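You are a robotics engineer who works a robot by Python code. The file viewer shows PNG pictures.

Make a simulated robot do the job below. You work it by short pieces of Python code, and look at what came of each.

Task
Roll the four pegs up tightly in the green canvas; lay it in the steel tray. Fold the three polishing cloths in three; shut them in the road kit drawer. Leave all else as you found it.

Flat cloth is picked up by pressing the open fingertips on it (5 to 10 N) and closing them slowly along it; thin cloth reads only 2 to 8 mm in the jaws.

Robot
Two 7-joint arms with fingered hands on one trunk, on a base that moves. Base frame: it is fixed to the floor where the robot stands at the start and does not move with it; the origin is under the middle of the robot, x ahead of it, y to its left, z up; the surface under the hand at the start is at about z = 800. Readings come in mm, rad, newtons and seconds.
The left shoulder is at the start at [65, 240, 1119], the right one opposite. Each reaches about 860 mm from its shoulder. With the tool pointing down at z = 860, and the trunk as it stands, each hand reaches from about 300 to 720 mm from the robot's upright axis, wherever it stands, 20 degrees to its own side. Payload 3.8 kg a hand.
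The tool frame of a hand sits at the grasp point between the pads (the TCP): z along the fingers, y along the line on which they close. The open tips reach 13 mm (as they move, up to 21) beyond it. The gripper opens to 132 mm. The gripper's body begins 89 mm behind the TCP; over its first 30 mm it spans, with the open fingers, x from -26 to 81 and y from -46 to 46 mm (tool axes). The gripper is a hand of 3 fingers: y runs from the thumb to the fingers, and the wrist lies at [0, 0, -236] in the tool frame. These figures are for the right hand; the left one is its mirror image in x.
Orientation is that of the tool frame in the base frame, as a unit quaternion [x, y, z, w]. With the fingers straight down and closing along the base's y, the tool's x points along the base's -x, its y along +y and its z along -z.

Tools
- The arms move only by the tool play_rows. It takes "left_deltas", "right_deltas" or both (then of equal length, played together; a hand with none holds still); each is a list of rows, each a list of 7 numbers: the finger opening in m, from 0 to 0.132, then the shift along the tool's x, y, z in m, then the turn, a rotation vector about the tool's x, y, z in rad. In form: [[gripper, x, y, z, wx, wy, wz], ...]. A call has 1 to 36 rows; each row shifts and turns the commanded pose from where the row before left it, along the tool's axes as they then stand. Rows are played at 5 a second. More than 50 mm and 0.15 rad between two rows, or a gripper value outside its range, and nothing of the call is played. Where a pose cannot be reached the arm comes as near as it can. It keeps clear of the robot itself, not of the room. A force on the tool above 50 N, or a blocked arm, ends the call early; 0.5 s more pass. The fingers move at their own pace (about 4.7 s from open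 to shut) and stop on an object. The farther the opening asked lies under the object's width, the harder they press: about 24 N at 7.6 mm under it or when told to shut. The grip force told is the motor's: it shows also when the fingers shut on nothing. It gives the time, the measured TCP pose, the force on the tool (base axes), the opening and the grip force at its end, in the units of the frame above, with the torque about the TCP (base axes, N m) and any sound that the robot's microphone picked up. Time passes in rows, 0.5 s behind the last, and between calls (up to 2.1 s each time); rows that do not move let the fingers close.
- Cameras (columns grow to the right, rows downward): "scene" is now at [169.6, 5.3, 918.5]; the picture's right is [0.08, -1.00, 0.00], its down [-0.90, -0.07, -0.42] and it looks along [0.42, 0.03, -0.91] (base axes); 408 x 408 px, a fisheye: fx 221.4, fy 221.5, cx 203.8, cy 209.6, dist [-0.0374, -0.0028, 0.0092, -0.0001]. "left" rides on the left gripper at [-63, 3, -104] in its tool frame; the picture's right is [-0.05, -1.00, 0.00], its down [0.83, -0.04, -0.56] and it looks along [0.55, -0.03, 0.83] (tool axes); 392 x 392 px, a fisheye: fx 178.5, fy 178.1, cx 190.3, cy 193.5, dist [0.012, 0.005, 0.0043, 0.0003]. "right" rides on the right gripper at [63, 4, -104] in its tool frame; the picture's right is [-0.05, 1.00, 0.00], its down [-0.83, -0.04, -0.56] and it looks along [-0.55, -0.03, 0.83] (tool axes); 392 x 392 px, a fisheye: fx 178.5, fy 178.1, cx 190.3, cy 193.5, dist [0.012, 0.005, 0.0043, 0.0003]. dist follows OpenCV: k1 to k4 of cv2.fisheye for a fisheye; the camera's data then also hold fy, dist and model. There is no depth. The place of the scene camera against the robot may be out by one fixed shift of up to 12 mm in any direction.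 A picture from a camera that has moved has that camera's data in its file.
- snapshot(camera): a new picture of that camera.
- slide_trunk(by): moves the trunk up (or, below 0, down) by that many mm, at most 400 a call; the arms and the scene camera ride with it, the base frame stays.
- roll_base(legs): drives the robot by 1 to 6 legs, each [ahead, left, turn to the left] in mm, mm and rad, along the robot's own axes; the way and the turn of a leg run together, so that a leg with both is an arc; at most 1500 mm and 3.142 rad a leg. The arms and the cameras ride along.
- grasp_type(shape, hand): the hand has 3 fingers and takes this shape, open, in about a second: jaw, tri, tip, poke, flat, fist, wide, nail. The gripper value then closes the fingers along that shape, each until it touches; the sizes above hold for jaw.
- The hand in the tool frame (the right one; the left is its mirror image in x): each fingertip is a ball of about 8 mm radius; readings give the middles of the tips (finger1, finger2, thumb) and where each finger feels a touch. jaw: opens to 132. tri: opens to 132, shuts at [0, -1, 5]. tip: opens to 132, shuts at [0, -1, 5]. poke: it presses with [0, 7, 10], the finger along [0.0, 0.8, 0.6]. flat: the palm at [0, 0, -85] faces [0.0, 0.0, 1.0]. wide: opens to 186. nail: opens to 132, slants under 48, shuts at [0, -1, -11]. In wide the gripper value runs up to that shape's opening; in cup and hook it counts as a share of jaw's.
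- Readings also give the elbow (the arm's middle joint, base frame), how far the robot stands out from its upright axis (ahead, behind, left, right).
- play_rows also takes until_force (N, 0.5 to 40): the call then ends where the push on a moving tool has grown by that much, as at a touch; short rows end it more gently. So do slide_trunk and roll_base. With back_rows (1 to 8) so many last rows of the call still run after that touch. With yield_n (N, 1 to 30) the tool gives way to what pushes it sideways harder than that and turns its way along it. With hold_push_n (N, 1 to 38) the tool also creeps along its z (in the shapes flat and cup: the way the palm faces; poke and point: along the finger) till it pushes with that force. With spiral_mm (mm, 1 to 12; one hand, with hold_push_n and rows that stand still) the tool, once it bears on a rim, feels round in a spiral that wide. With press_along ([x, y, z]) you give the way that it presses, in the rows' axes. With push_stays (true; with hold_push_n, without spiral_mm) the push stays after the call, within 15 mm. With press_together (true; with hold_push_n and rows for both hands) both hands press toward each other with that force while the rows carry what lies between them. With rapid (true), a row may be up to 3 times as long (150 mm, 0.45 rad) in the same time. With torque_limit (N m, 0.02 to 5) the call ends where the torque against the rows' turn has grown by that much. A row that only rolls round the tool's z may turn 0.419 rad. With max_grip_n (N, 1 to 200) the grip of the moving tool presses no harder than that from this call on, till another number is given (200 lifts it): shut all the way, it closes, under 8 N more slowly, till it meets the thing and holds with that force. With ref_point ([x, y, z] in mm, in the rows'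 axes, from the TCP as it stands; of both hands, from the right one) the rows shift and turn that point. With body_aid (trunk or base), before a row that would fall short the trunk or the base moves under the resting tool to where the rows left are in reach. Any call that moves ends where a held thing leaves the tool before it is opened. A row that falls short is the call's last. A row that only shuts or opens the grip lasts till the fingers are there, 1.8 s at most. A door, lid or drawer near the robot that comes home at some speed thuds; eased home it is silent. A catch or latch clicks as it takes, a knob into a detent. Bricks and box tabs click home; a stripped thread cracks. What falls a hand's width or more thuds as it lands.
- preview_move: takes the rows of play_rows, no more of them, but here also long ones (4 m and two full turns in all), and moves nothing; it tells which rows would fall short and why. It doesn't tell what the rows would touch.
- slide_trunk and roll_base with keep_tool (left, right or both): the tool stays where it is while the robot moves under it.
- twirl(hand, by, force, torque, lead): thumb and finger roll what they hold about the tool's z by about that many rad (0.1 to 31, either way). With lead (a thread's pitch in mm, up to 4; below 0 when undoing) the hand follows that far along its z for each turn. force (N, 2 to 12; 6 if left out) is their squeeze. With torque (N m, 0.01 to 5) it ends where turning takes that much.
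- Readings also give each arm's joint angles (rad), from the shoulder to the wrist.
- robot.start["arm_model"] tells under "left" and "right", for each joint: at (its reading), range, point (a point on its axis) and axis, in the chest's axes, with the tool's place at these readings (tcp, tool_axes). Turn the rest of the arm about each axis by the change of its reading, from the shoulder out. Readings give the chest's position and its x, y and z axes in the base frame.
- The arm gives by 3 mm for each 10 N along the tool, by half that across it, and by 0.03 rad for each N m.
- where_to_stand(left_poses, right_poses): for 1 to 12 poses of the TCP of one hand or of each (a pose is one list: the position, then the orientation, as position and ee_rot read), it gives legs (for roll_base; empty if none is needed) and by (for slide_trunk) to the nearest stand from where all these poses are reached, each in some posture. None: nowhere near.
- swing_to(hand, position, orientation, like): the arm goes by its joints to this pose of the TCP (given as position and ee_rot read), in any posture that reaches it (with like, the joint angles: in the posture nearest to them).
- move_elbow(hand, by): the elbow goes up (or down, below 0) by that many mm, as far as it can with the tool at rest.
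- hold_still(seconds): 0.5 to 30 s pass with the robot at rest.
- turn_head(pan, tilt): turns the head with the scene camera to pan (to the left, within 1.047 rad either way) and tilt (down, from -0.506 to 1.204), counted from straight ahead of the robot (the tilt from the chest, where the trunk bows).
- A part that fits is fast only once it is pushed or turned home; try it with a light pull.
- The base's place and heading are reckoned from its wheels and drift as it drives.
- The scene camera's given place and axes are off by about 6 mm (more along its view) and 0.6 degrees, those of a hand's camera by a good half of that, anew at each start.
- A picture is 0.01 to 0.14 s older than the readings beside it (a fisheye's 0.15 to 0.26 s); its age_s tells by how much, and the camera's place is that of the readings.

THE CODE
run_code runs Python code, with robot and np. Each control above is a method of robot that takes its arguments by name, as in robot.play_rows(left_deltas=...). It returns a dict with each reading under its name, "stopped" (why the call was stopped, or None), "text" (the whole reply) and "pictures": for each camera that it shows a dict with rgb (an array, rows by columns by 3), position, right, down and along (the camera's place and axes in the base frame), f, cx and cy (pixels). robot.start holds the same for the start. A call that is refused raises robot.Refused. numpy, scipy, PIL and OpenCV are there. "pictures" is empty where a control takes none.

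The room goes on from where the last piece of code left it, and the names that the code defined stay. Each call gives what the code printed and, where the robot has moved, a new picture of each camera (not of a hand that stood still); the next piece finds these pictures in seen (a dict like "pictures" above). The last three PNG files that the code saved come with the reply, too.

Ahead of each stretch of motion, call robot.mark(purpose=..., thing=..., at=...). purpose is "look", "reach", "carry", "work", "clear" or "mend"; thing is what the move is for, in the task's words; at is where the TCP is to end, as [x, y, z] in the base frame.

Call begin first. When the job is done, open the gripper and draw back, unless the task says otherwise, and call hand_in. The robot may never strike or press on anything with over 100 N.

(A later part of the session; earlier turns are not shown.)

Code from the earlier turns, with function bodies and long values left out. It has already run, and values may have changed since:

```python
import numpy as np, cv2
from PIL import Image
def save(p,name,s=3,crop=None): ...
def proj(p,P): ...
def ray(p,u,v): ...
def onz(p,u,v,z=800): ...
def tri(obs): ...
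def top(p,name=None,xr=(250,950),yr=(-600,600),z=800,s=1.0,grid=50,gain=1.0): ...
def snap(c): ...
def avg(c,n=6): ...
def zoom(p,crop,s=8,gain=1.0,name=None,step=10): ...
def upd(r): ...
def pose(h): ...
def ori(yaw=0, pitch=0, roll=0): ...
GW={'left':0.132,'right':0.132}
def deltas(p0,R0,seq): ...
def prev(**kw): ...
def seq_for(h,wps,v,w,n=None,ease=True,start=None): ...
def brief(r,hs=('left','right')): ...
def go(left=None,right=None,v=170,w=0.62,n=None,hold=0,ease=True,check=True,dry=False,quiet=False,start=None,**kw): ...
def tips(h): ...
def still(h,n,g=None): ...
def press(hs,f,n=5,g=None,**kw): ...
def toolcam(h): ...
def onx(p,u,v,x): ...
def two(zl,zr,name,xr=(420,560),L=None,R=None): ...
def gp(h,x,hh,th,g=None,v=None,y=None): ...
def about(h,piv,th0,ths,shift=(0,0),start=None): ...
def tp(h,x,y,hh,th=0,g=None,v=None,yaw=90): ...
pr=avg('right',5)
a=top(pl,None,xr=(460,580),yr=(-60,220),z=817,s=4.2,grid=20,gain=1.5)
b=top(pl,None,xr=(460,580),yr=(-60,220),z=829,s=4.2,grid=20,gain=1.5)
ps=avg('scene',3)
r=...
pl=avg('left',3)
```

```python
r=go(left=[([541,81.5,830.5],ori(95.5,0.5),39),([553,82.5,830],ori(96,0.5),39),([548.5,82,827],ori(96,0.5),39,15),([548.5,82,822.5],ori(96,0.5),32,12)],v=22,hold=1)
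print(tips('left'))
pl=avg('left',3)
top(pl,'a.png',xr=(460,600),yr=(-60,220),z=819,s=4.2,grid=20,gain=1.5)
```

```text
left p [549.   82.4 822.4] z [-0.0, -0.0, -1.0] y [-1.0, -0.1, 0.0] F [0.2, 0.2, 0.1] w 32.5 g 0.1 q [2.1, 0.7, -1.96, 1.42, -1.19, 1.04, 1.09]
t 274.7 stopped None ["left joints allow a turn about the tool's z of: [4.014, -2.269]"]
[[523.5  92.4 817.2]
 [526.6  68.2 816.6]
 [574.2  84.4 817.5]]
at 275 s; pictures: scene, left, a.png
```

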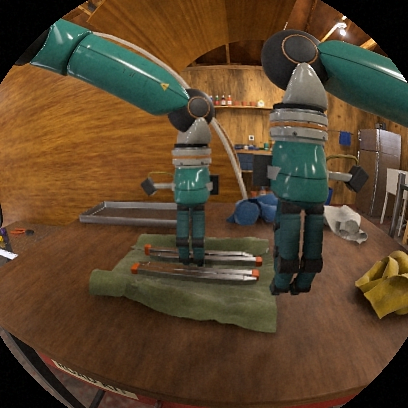

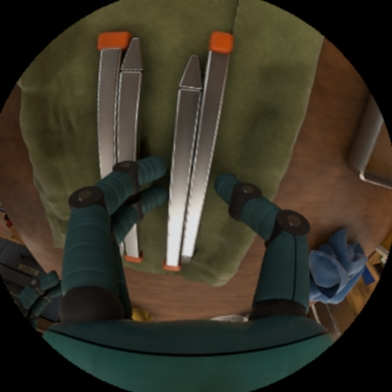

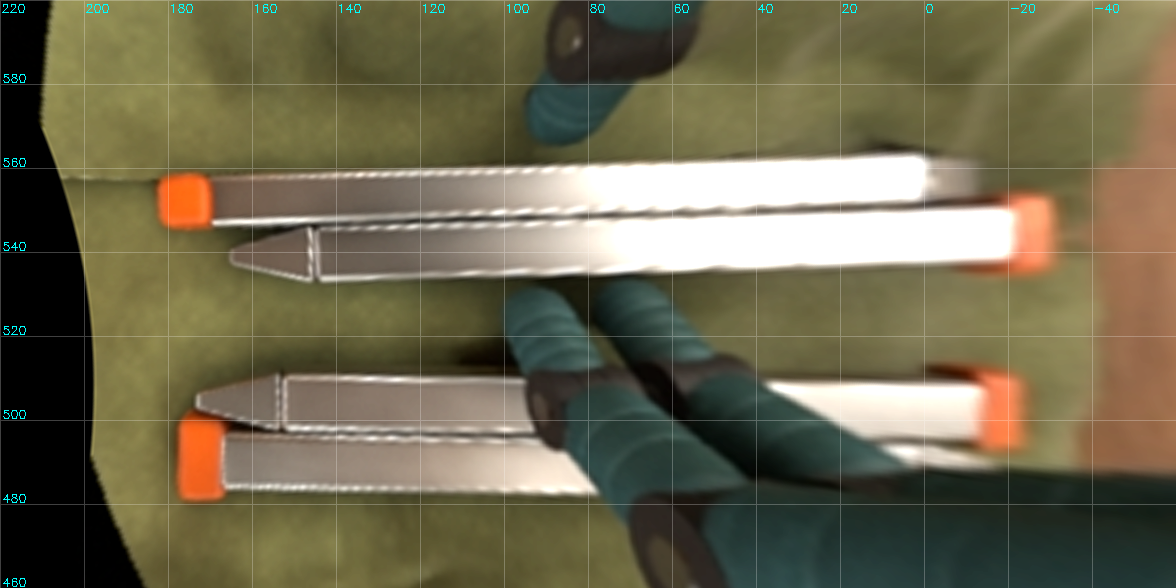

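```python
robot.mark(purpose='mend',thing='the far pair of pegs, onto the near pair',at=[497,85,835])
r=go(left=[([548.3,78,821.3],ori(92,1.0),31)],v=20,quiet=True)
r=press(('left',),1.2,3); print(tips('left'))
r=press(('left',),None,3,g=0,max_grip_n=9)
r=go(left=[([548,78.5,843],ori(92,1.0)),([510,83,844],ori(90,1)),([497,85,838],ori(89.6,1.0))],v=60,hold=1)
pl=avg('left',4); ps=avg('scene',3)
a=top(pl,None,xr=(460,540),yr=(-60,220),z=818,s=4.2,grid=20,gain=1.5);b=top(pl,None,xr=(460,540),yr=(-60,220),z=835,s=4.2,grid=20,gain=1.5)
Image.fromarray(np.vstack([a,b])).save('a.png')
zoom(ps,(80,200,290,320),6,1.4,'b.png')
```

```text
left p [548.   77.8 821.1] z [-0.01, -0.0, -1.0] y [-1.0, -0.04, 0.01] F [0.0, 0.4, 1.5] w 30.8 g 0.0 q [2.09, 0.69, -1.94, 1.4, -1.19, 1.06, 1.03]
t 276.6 stopped None ['left_mean force: [0.07, 0.49, 0.73]', 'right_mean force: [0.4, -0.05, -0.11]', "left joints allow a turn about the tool's z of: [4.014, -2.269]"]
[[524.4  88.5 816.9]
 [524.7  65.  815.6]
 [572.2  78.6 815.7]]
left p [548.3  77.8 820.9] z [-0.01, -0.0, -1.0] y [-1.0, -0.04, 0.01] F [0.8, 0.5, 1.0] w 21.8 g 9.2 q [2.09, 0.69, -1.95, 1.41, -1.19, 1.06, 1.03]
t 282.2 stopped None ['left_mean force: [0.79, 0.41, 1.19]', 'left_touch: [[-10.4, 11.3, 5.6], [12.5, 13.2, 4.8], [0.0, -12.7, 4.3]]', 'right_mean force: [0.41, -0.09, -0.11]', "left joints allow a turn about the tool's z of: [4.014, -2.269]"]
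left p [496.4  84.9 837.3] z [-0.03, 0.01, -1.0] y [-1.0, 0.0, 0.03] F [0.1, 0.4, -1.5] w 21.8 g 9.3 q [2.15, 0.79, -1.96, 1.66, -1.24, 1.03, 1.15]
t 284.5 stopped None ['left_touch: [[-11.3, 13.3, 5.2], [11.9, 13.3, 4.7], [-0.5, -13.4, 4.6]]', "left joints allow a turn about the tool's z of: [4.189, -2.269]"]
at 286 s; pictures: scene, left, a.png, b.png
```

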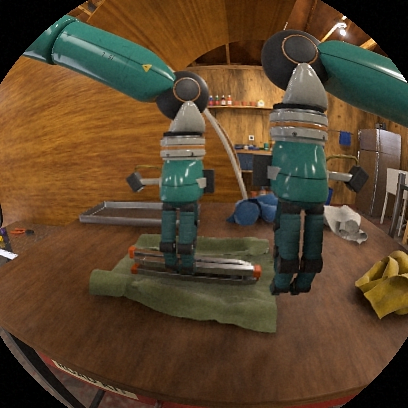

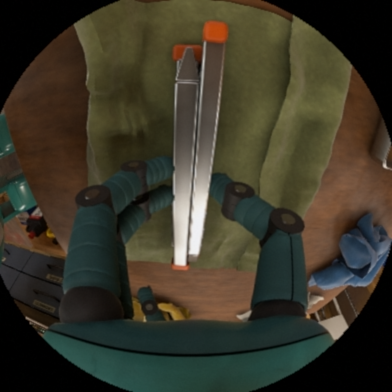

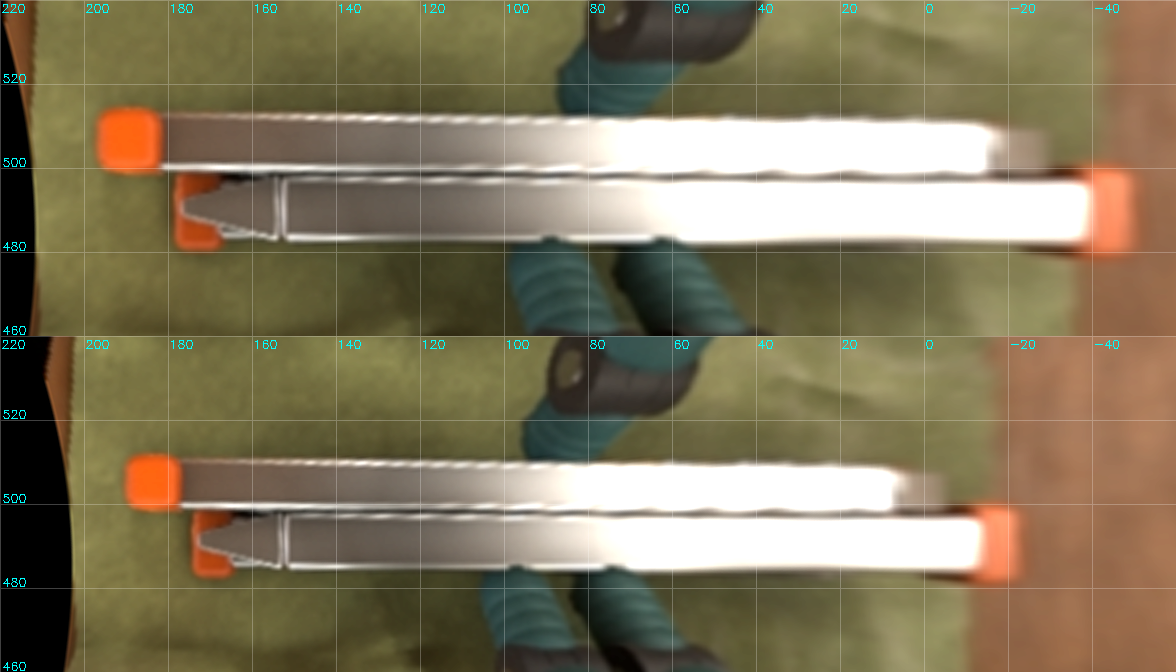

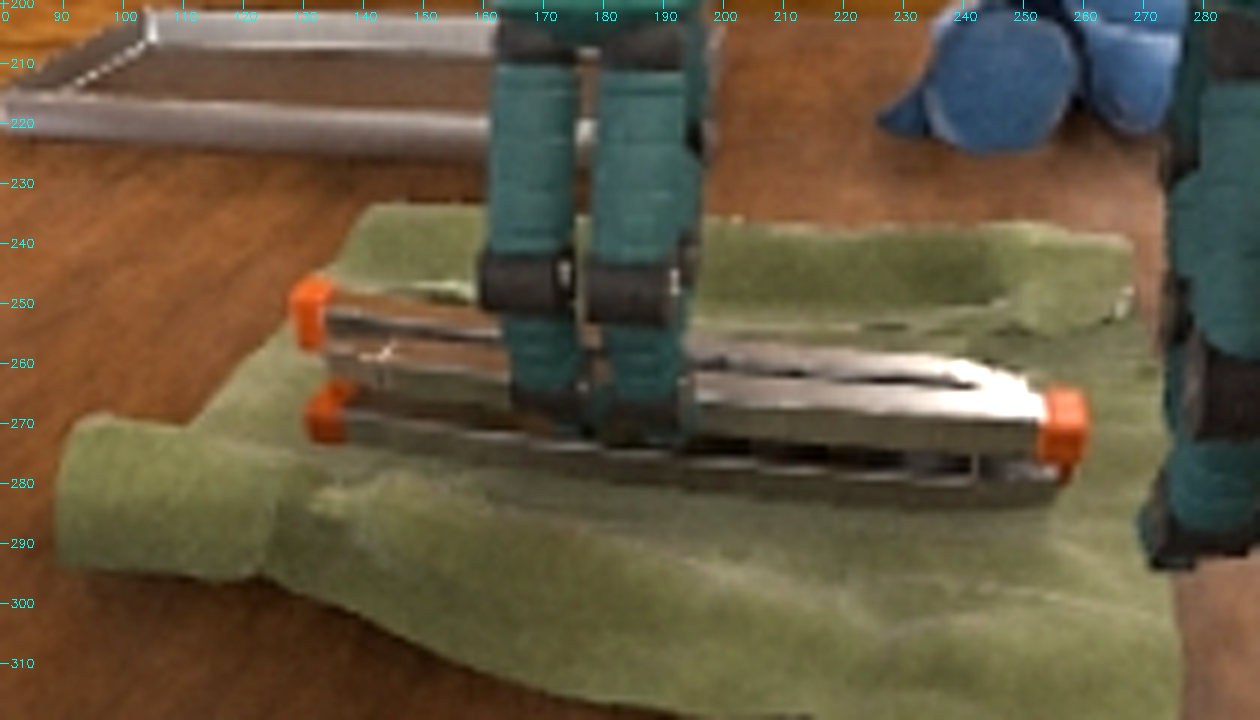

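```python
r=go(left=[([495.6,84.5,831.8],ori(89.4,1.0))],v=15,hold=1)
r=press(('left',),None,2,g=34)
robot.mark(purpose='reach',thing='the near edge of the green canvas',at=[430,146,850])
r=go(left=[([495.6,84.5,856],ori(89.4,1),34,70),([465,118,864],ori(90,0),28),([432,146,858],ori(90,0),27)],
     right=[([430,-53,858],ori(90,0),25),([430,-52,858],ori(90,0),25,1.5),([422,8,842],ori(90,0),25)],v=110,hold=1)
pl=avg('left',5); pr=avg('right',5); ps=avg('scene',4)
two(807,803,'a.png',xr=(370,540),L=pl,R=pr)
a=zoom(pl,(110,50,330,320),3.2,1.5); b=zoom(pr,(60,50,280,320),3.2,1.1)
Image.fromarray(np.hstack([a,b])).save('b.png')
zoom(ps,(70,220,290,345),6,1.4,'c.png')
```

```text
left p [496.2  84.6 832.4] z [-0.02, -0.0, -1.0] y [-1.0, 0.01, 0.02] F [0.0, 0.5, -0.1] w 21.8 g 9.1 q [2.14, 0.79, -1.96, 1.67, -1.26, 1.01, 1.15]
t 289.3 stopped None ['left_touch: [[-11.3, 13.3, 5.4], [11.7, 13.6, 4.4], [0.8, -13.0, 4.1]]', "left joints allow a turn about the tool's z of: [4.189, -2.269]"]
left p [496.1  84.6 832.5] z [-0.02, -0.0, -1.0] y [-1.0, 0.01, 0.02] F [0.1, 0.3, 0.0] w 32.5 g 0.0 q [2.15, 0.79, -1.96, 1.67, -1.26, 1.01, 1.15]
t 290.8 stopped None ['left_mean force: [0.05, 0.35, 0.1]', 'right_mean force: [0.41, -0.12, -0.16]', "left joints allow a turn about the tool's z of: [4.189, -2.269]"]
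left p [431.2 145.6 857.7] z [-0.0, -0.0, -1.0] y [-1.0, 0.0, -0.0] F [0.1, 0.1, -0.2] w 26.9 g 0.0 q [2.25, 1.04, -2.05, 2.04, -1.38, 0.97, 1.29]
right p [421.9   7.9 842.1] z [0.0, -0.0, -1.0] y [-1.0, 0.0, -0.0] F [0.2, -0.2, -0.3] w 25.5 g 0.0 q [1.61, 0.57, -1.16, 1.8, 1.35, -1.67, -1.61]
t 292.9 stopped None ["left joints allow a turn about the tool's z of: [4.189, -1.92]", "right joints allow a turn about the tool's z of: [4.712, -1.396]"]
at 293 s; pictures: scene, right, left, a.png, b.png, c.png
```

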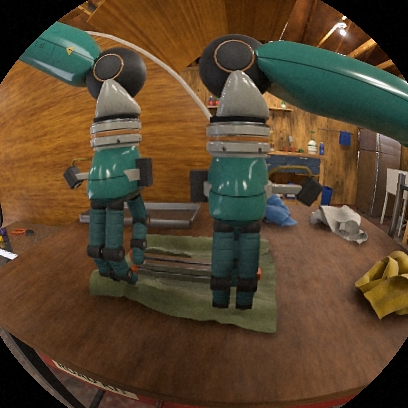

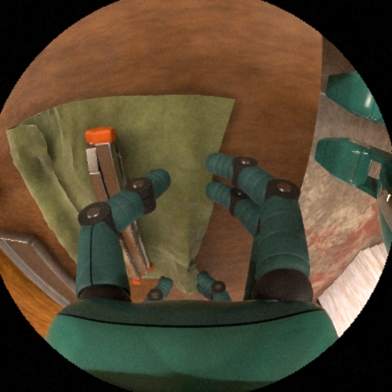

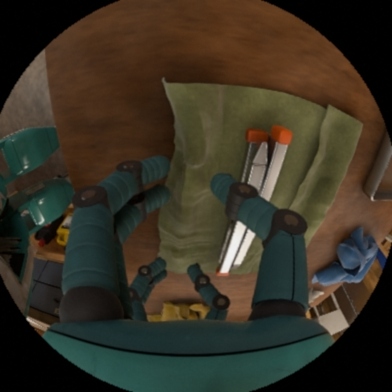

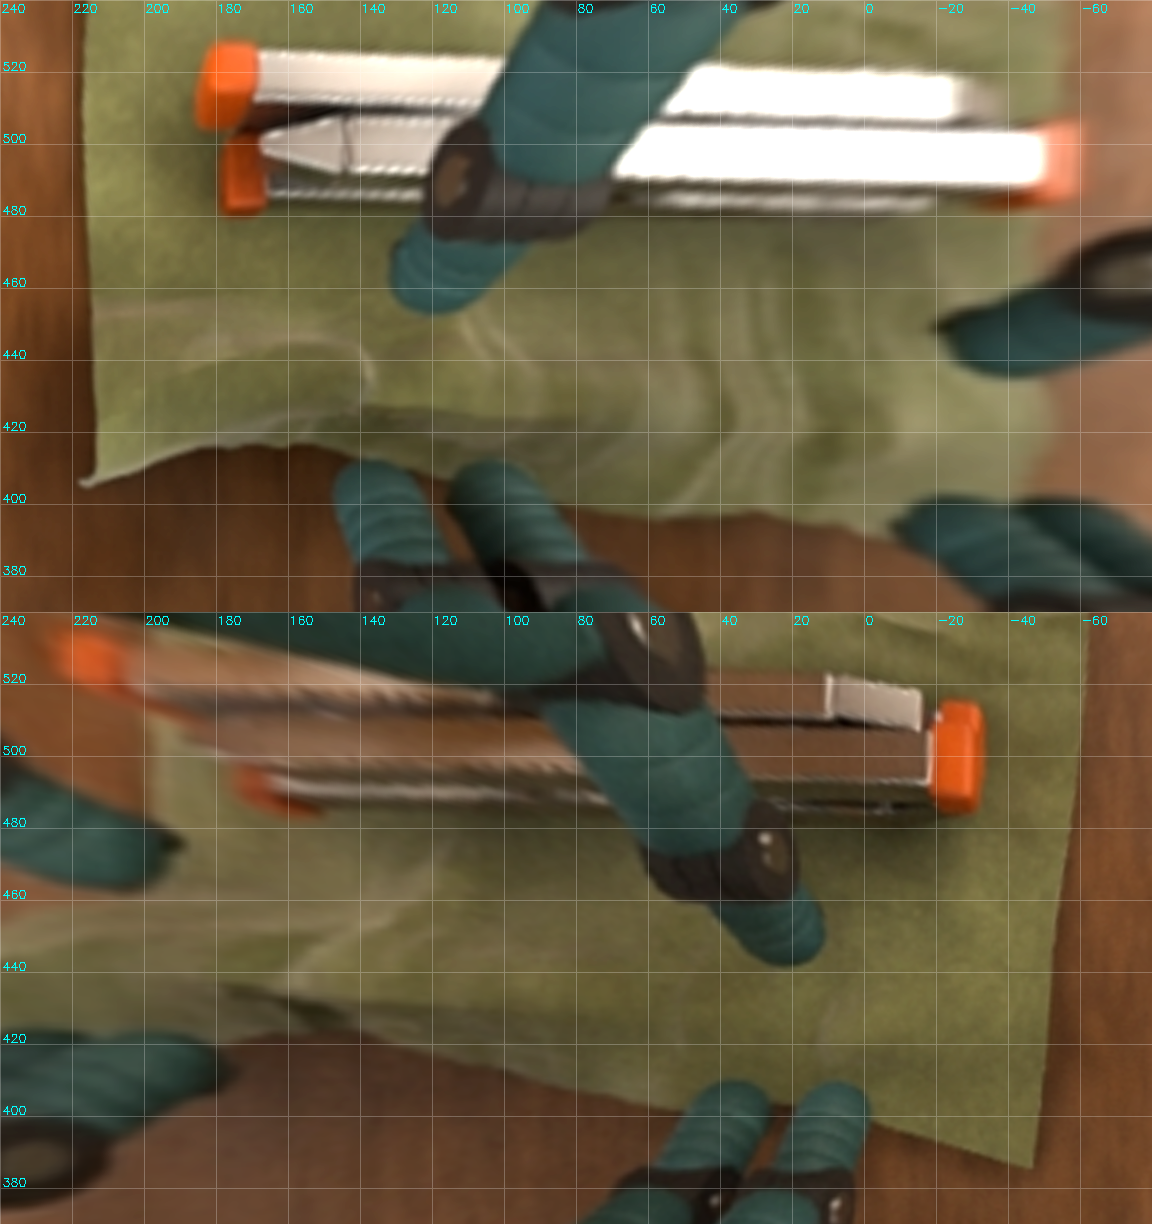

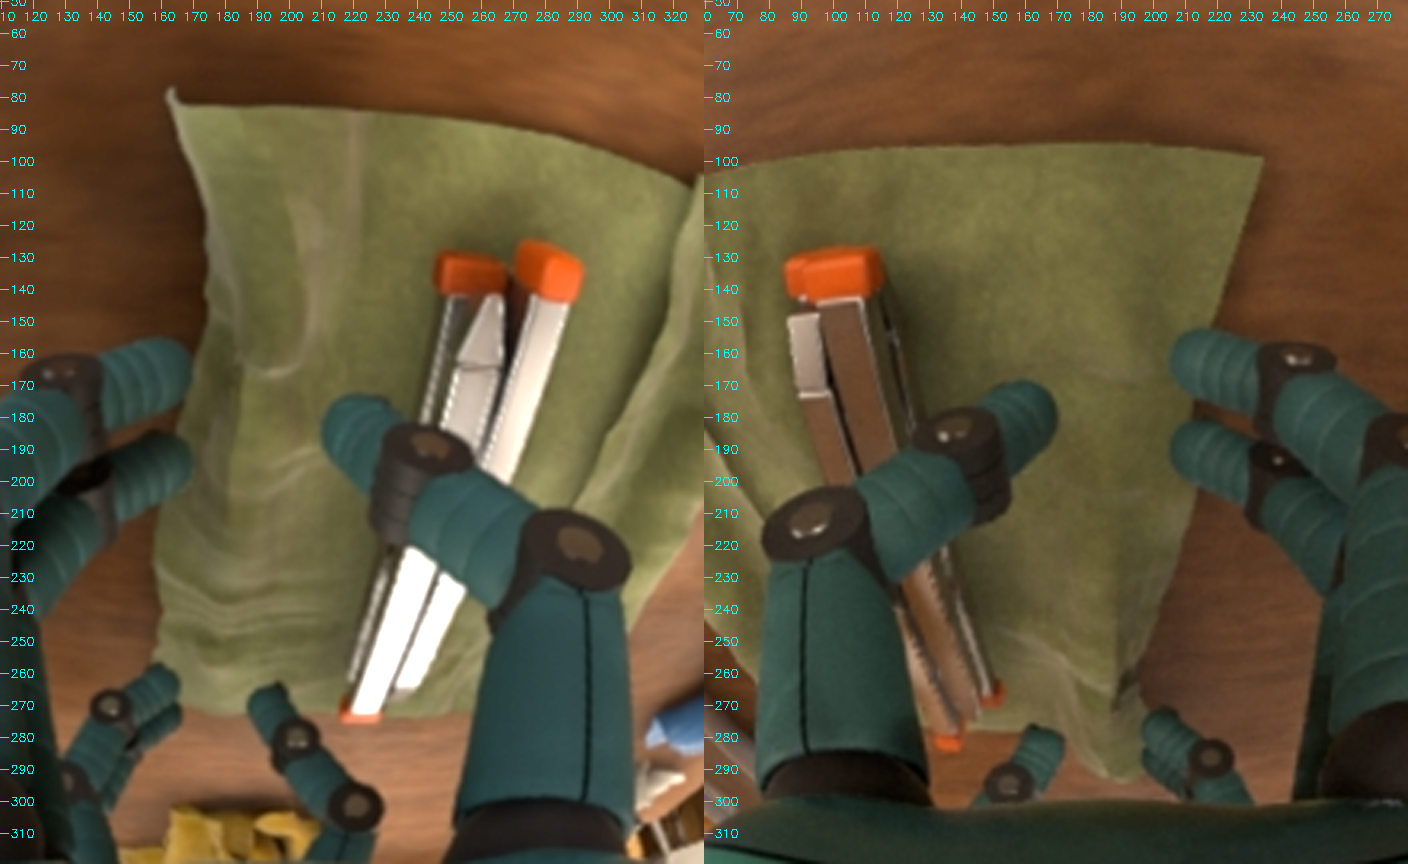

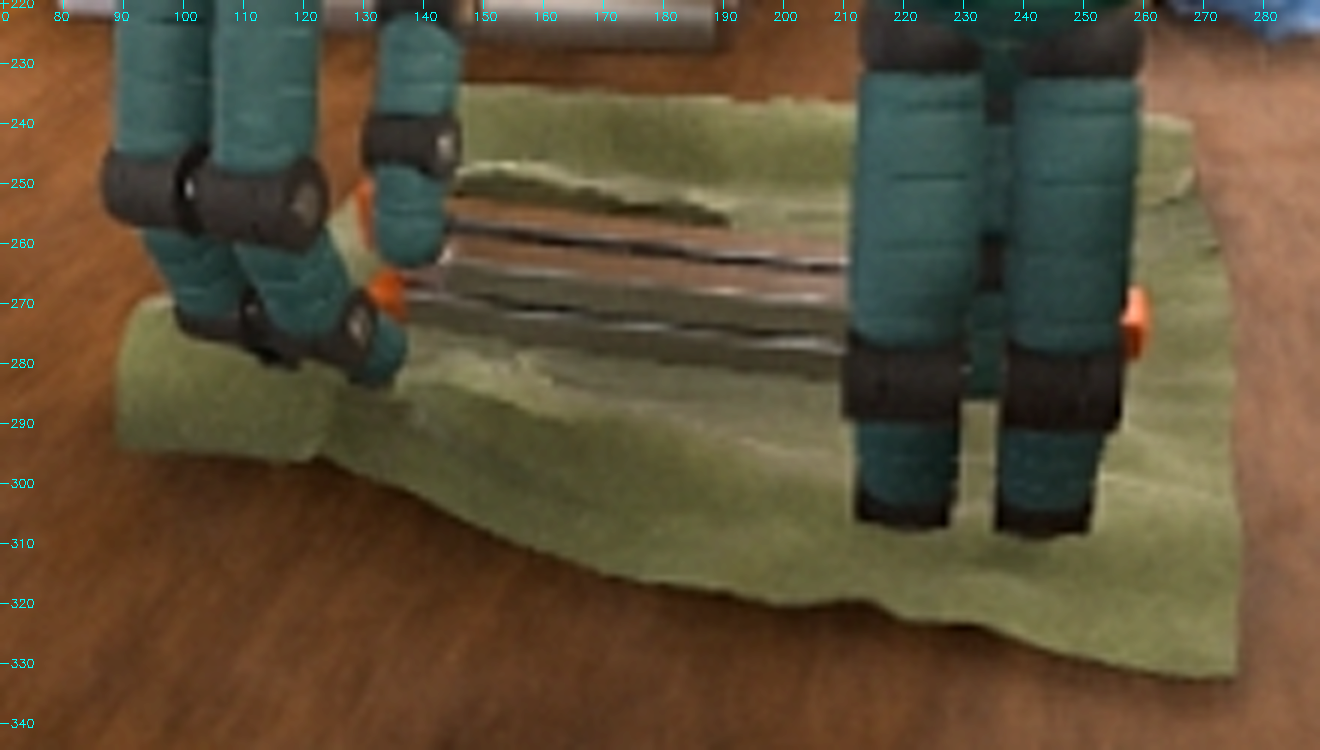

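```python
robot.mark(purpose='work',thing='pinch up the near edge of the green canvas',at=[430,146,818])
r=go(left=[([425,146,840],ori(90,0),21),([425,146,822.5],ori(90,-0.5),21,50)],right=[([424.5,10,830],ori(89,0),25),([424.5,10,818],ori(89,0.3),25,40)],v=60,quiet=True)
r=press(('left','right'),8,7)
pl=avg('left',2); pr=avg('right',2)
a=zoom(pl,(110,70,280,260),3.6,1.5); b=zoom(pr,(100,70,270,260),3.6,1.1)
Image.fromarray(np.hstack([a,b])).save('a.png')
rl=[[g,0,s,0,0,0,0] for g,s in ((0.018,-0.0015),(0.015,-0.0015),(0.012,-0.0015),(0.012,0),(0,0),(0,0))]
rr=[[g,0,s,0,w,0,0] for g,s,w in ((0.020,-0.002,-0.005),(0.016,-0.002,-0.01),(0.012,-0.002,-0.02),(0.012,0,-0.01),(0,0,0),(0,0,0))]
r=upd(robot.play_rows(left_deltas=rl,right_deltas=rr,hold_push_n=8,max_grip_n=10)); brief(r); GW['left']=GW['right']=0
print(tips('left'),tips('right'))
pl=avg('left',3); pr=avg('right',3)
a=zoom(pl,(110,70,280,260),3.6,1.5); b=zoom(pr,(100,70,270,260),3.6,1.1)
Image.fromarray(np.hstack([a,b])).save('b.png')
```

```text
left p [425.2 145.6 819.2] z [0.01, 0.0, -1.0] y [-1.0, 0.0, -0.01] F [-0.2, 1.4, 6.5] w 20.7 g 0.1 q [2.18, 1.0, -2.08, 2.04, -1.48, 0.91, 1.37]
right p [425.2  10.8 815.6] z [-0.01, 0.01, -1.0] y [-1.0, 0.02, 0.01] F [0.8, -1.6, 8.5] w 23.2 g 0.1 q [1.57, 0.55, -1.18, 1.76, 1.31, -1.63, -1.62]
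t 296.3 stopped None ['left_mean force: [-0.36, 1.28, 6.65]', 'right_mean force: [0.39, -1.28, 7.28]', "left joints allow a turn about the tool's z of: [4.363, -1.571]", "right joints allow a turn about the tool's z of: [4.712, -1.396]"]
left p [429.9 145.8 817. ] z [0.01, 0.0, -1.0] y [-1.0, 0.0, -0.01] F [-0.4, 0.9, 11.0] w 7.0 g 10.3 q [2.17, 0.99, -2.07, 2.02, -1.48, 0.91, 1.36]
right p [430.3  10.4 812.8] z [-0.05, 0.0, -1.0] y [-1.0, 0.02, 0.05] F [-0.2, -1.0, 10.9] w 7.3 g 9.5 q [1.57, 0.54, -1.17, 1.7, 1.34, -1.63, -1.67]
t 298.2 stopped None ['left_mean force: [-0.43, 1.27, 10.48]', 'right_mean force: [0.1, -0.94, 9.75]', "left joints allow a turn about the tool's z of: [4.363, -1.745]", "right joints allow a turn about the tool's z of: [4.712, -1.222]"]
[[422.5 157.5 813.9]
 [422.5 134.3 813.8]
 [435.8 145.3 816.6]] [[422.8  -1.5 810.6]
 [423.9  22.9 810.2]
 [435.8  10.7 811.2]]
at 298 s; pictures: scene, right, left, a.png, b.png
```

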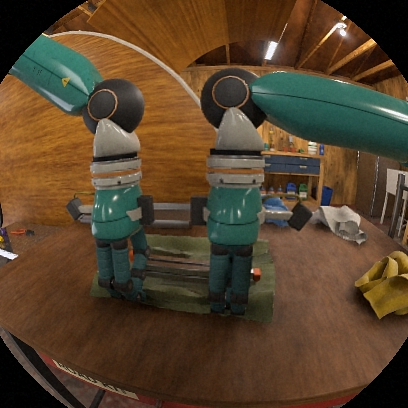

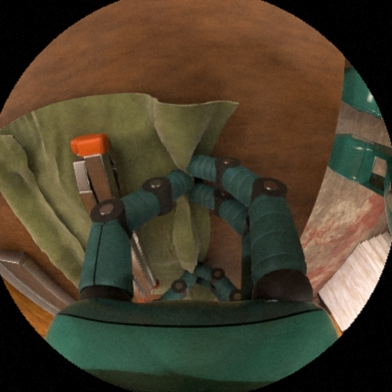

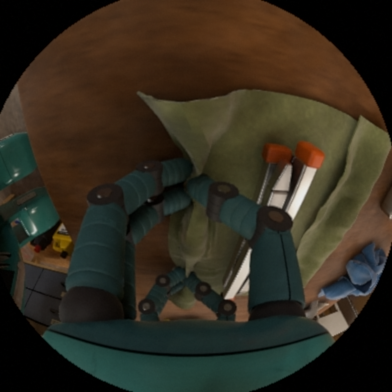

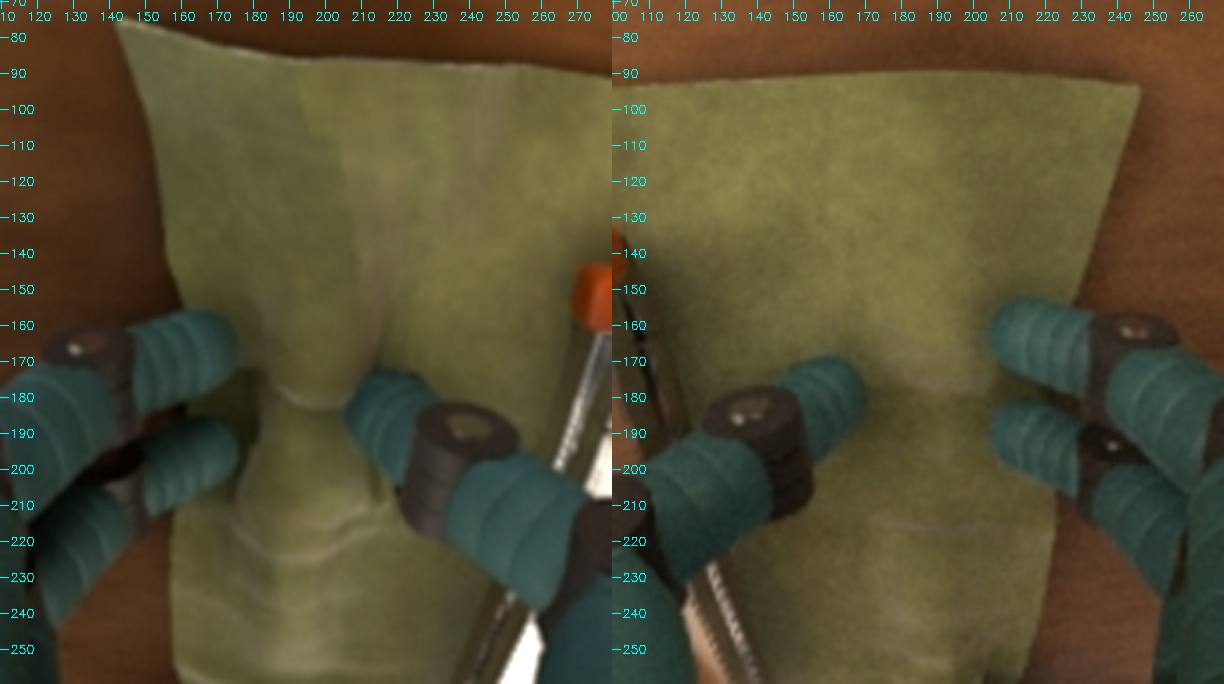

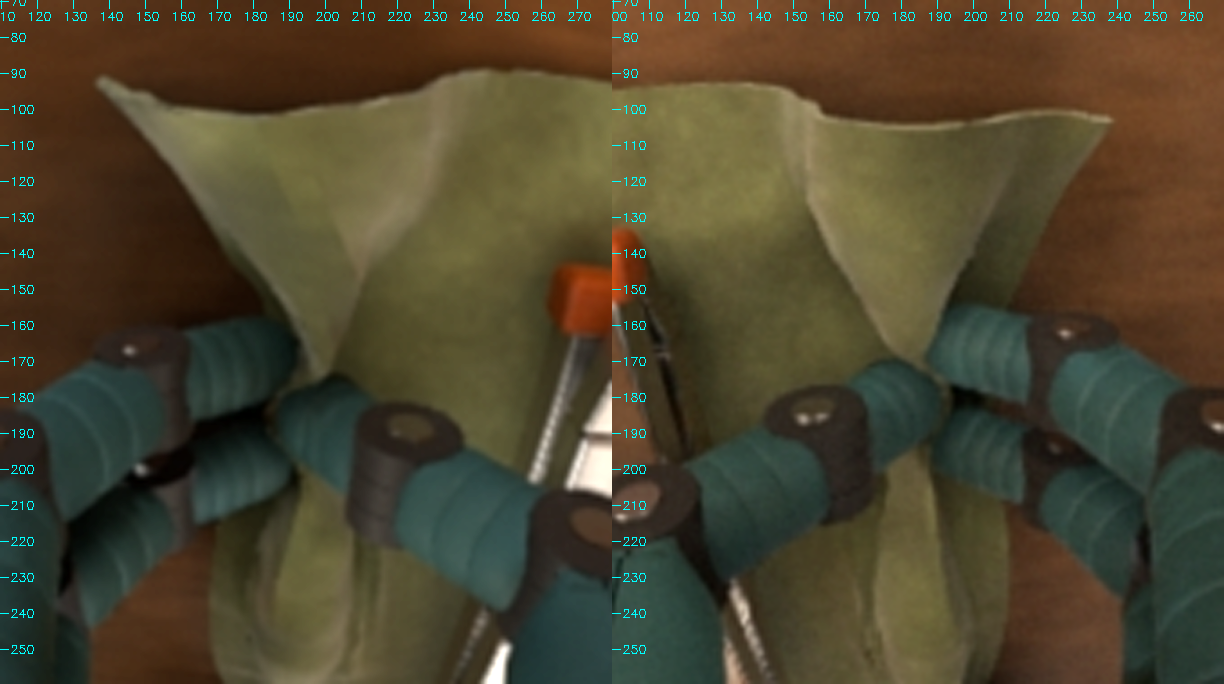

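```python
robot.mark(purpose='work',thing='lead the near flap over the four pegs',at=[496,146,850])
path=[(433,21,0),(443,32,1),(458,42,2),(475,45,4),(488,43,6),(496,40,8)]
L=[tp('left',x,145.8,hh+1.5,th) for x,hh,th in path]
R=[tp('right',x,10.4,hh,max(th,3),yaw=89) for x,hh,th in path]
r=go(left=L,right=R,v=70,hold=1)
print(tips('left'),tips('right'))
pl=avg('left',4); pr=avg('right',4); ps=avg('scene',4)
two(829,825,'a.png',xr=(450,570),L=pl,R=pr)
a=zoom(pl,(130,60,300,320),4,1.5); b=zoom(pr,(90,60,260,320),4,1.1)
Image.fromarray(np.hstack([a,b])).save('b.png')
zoom(ps,(90,210,300,300),6,1.4,'c.png')
```

```text
left p [497.2 146.2 848. ] z [-0.13, -0.0, -0.99] y [-0.99, -0.0, 0.13] F [-0.1, 0.1, -0.2] w 5.0 g 10.4 q [2.11, 0.92, -1.94, 1.62, -1.14, 1.14, 0.94]
right p [497.1  10.4 842.2] z [-0.14, -0.0, -0.99] y [-0.99, 0.02, 0.14] F [0.2, 0.2, 0.1] w 2.8 g 9.9 q [1.66, 0.47, -1.12, 1.33, 1.46, -1.69, -1.95]
t 300.5 stopped None ["left joints allow a turn about the tool's z of: [4.014, -2.443]", "right joints allow a turn about the tool's z of: [5.061, -1.047]"]
[[490.8 158.  845.4]
 [489.1 133.8 845. ]
 [503.  145.7 846.7]] [[490.3  -1.6 839.2]
 [490.1  23.3 839.5]
 [501.9  10.2 839.4]]
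at 301 s; pictures: scene, right, left, a.png, b.png, c.png
```

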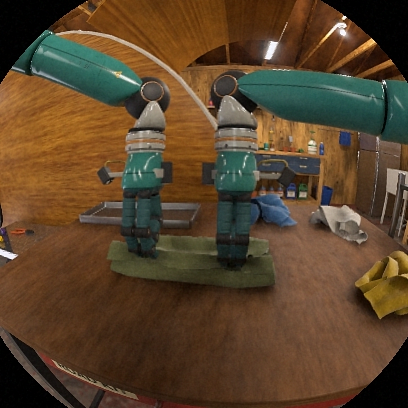

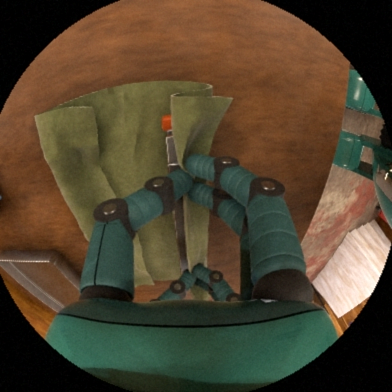

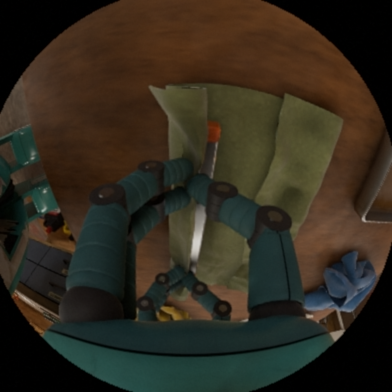

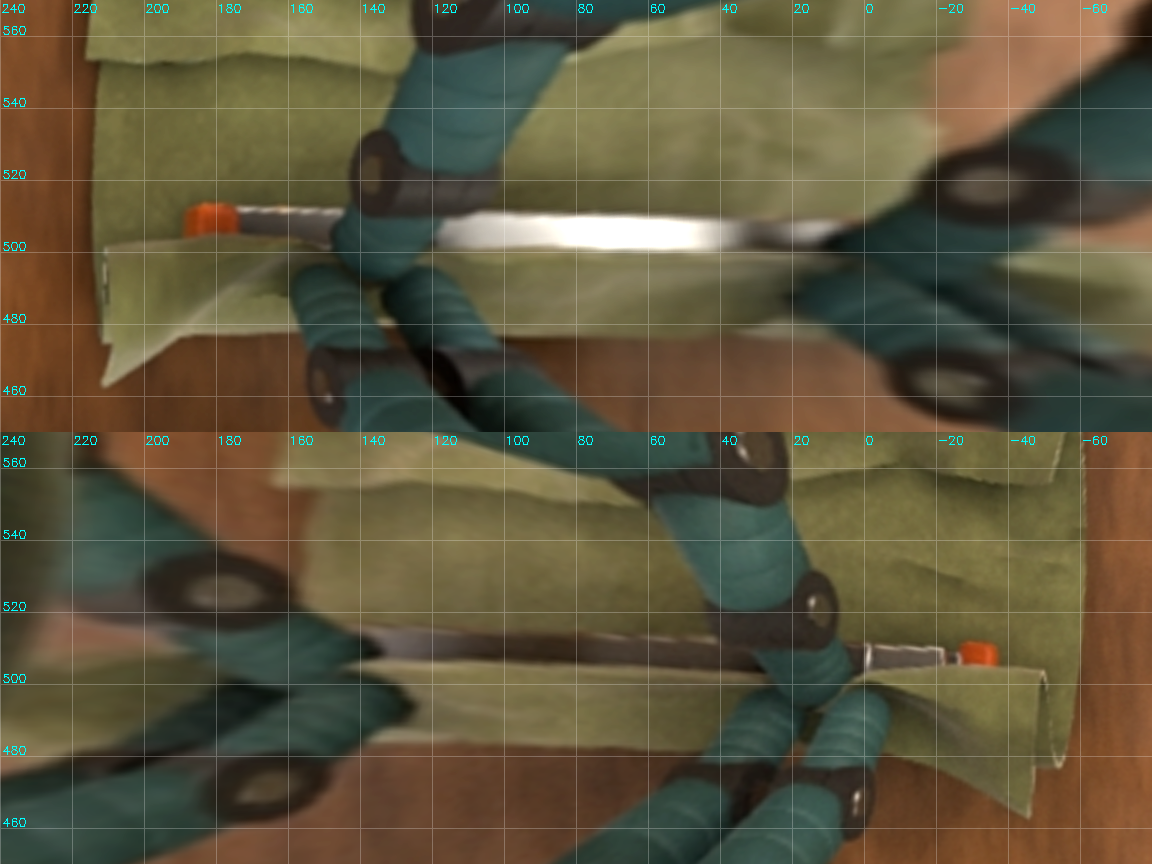

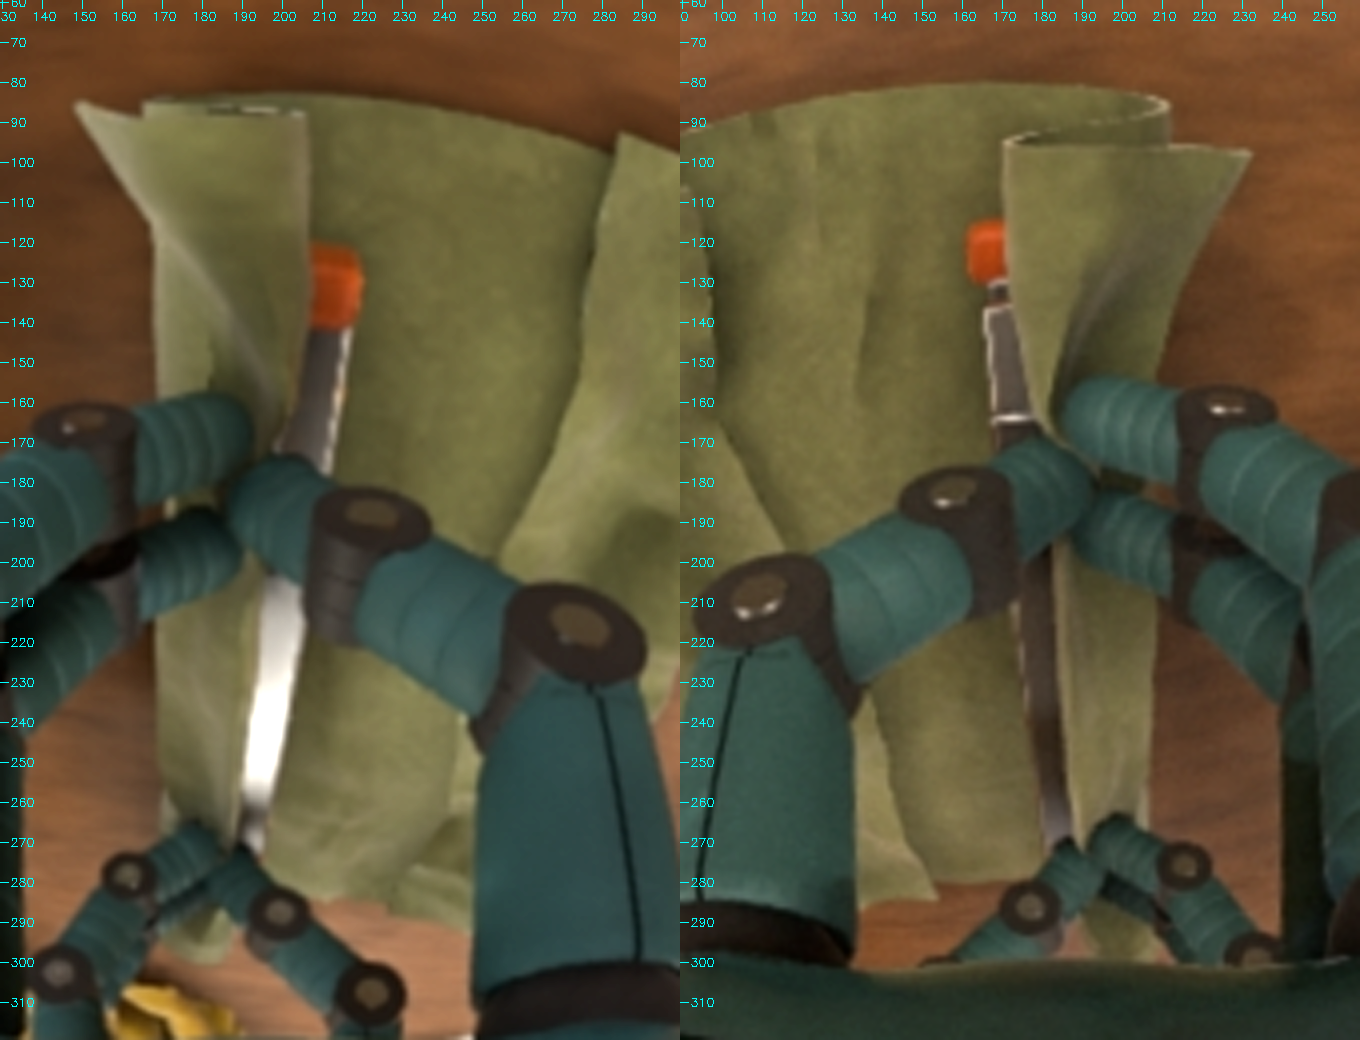

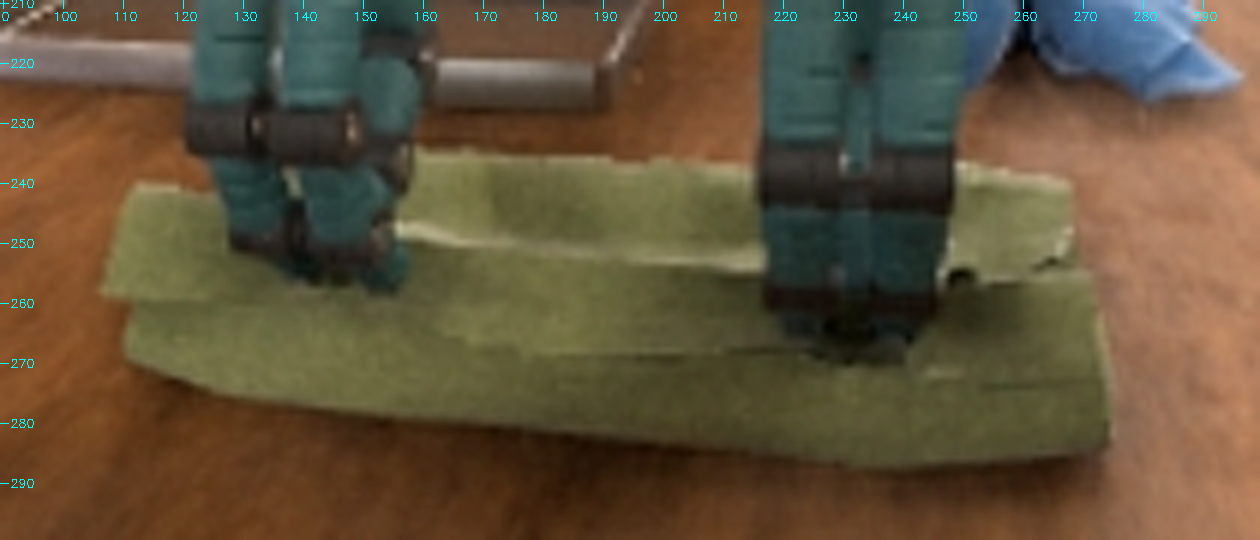

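```python
robot.mark(purpose='work',thing='pin the flap against the pegs',at=[496,12,822])
R=[tp('right',498,10.4,44,4,g=20,v=6,yaw=89.5),tp('right',495.5,12,44,0,g=50,v=3,yaw=89.5),tp('right',495.5,12,16,0,g=50,v=50,yaw=89.5)]
r=go(right=R,hold=1)
pr=avg('right',3); ps=avg('scene',3)
print(tips('right'))
zoom(pr,(90,60,290,300),4,1.1,'b.png')
zoom(ps,(90,210,300,300),6,1.4,'c.png')
```

```text
right p [495.4  11.4 821.1] z [-0.0, 0.0, -1.0] y [-1.0, 0.01, 0.0] F [0.4, -0.1, -0.2] w 50.4 g 0.0 q [1.62, 0.51, -1.16, 1.48, 1.32, -1.61, -1.85]
t 304.4 stopped None ["right joints allow a turn about the tool's z of: [5.061, -1.047]"]
[[462.5  -0.8 816.4]
 [462.6  24.  816.3]
 [529.8  11.3 817.2]]
at 304 s; pictures: scene, right, b.png, c.png
```

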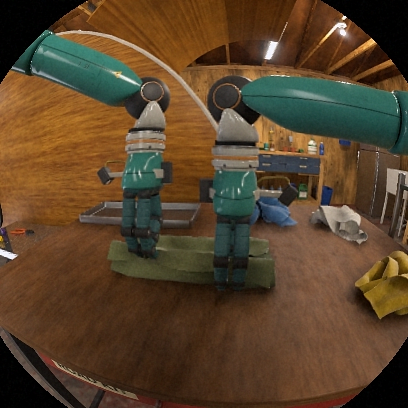

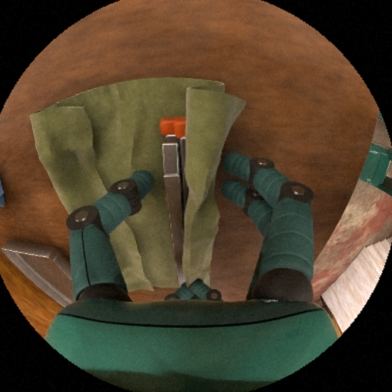

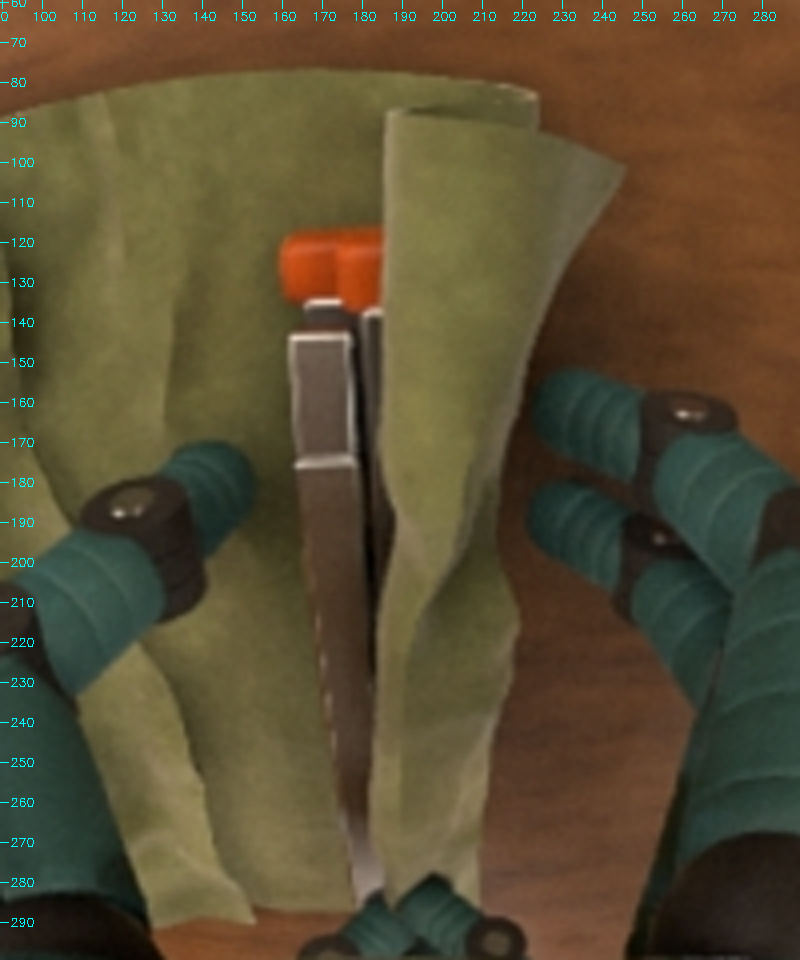

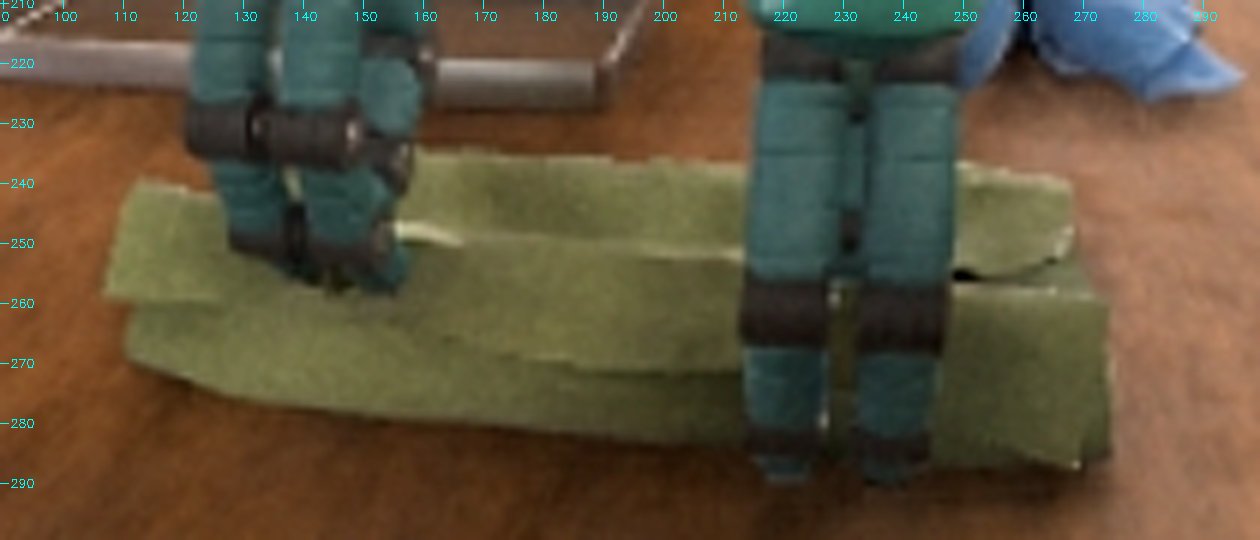

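```python
print(onz(pr,163,185,825.5),onz(pr,178,185,825.5),onz(pr,166,138,813))
r=go(right=[tp('right',496.3,12,10.6,1,g=36,v=5,yaw=89.5)],quiet=True)
r=press(('right',),None,3,g=22,max_grip_n=5)
pr=avg('right',3); ps=avg('scene',3)
print(tips('right'))
zoom(pr,(90,60,290,300),4,1.1,'b.png')
zoom(ps,(90,210,300,300),6,1.4,'c.png')
```

```text
[513.1   5.9 825.5] [503.4   6.5 825.5] [509.2 -21.6 813. ]
right p [496.3  12.1 816.1] z [-0.02, 0.0, -1.0] y [-1.0, 0.01, 0.02] F [-0.2, -0.3, -0.1] w 26.6 g 5.0 q [1.62, 0.5, -1.16, 1.45, 1.33, -1.61, -1.87]
t 308.1 stopped None ['left_mean force: [-0.08, 0.63, -0.16]', 'right_mean force: [0.14, -0.12, -0.16]', 'right_touch: [-, -, [0.4, -14.3, 4.0]]', "right joints allow a turn about the tool's z of: [5.061, -1.047]"]
[[474.   -0.5 811.1]
 [475.6  24.2 811.9]
 [517.9  12.4 811.4]]
at 308 s; pictures: scene, right, b.png, c.png
```

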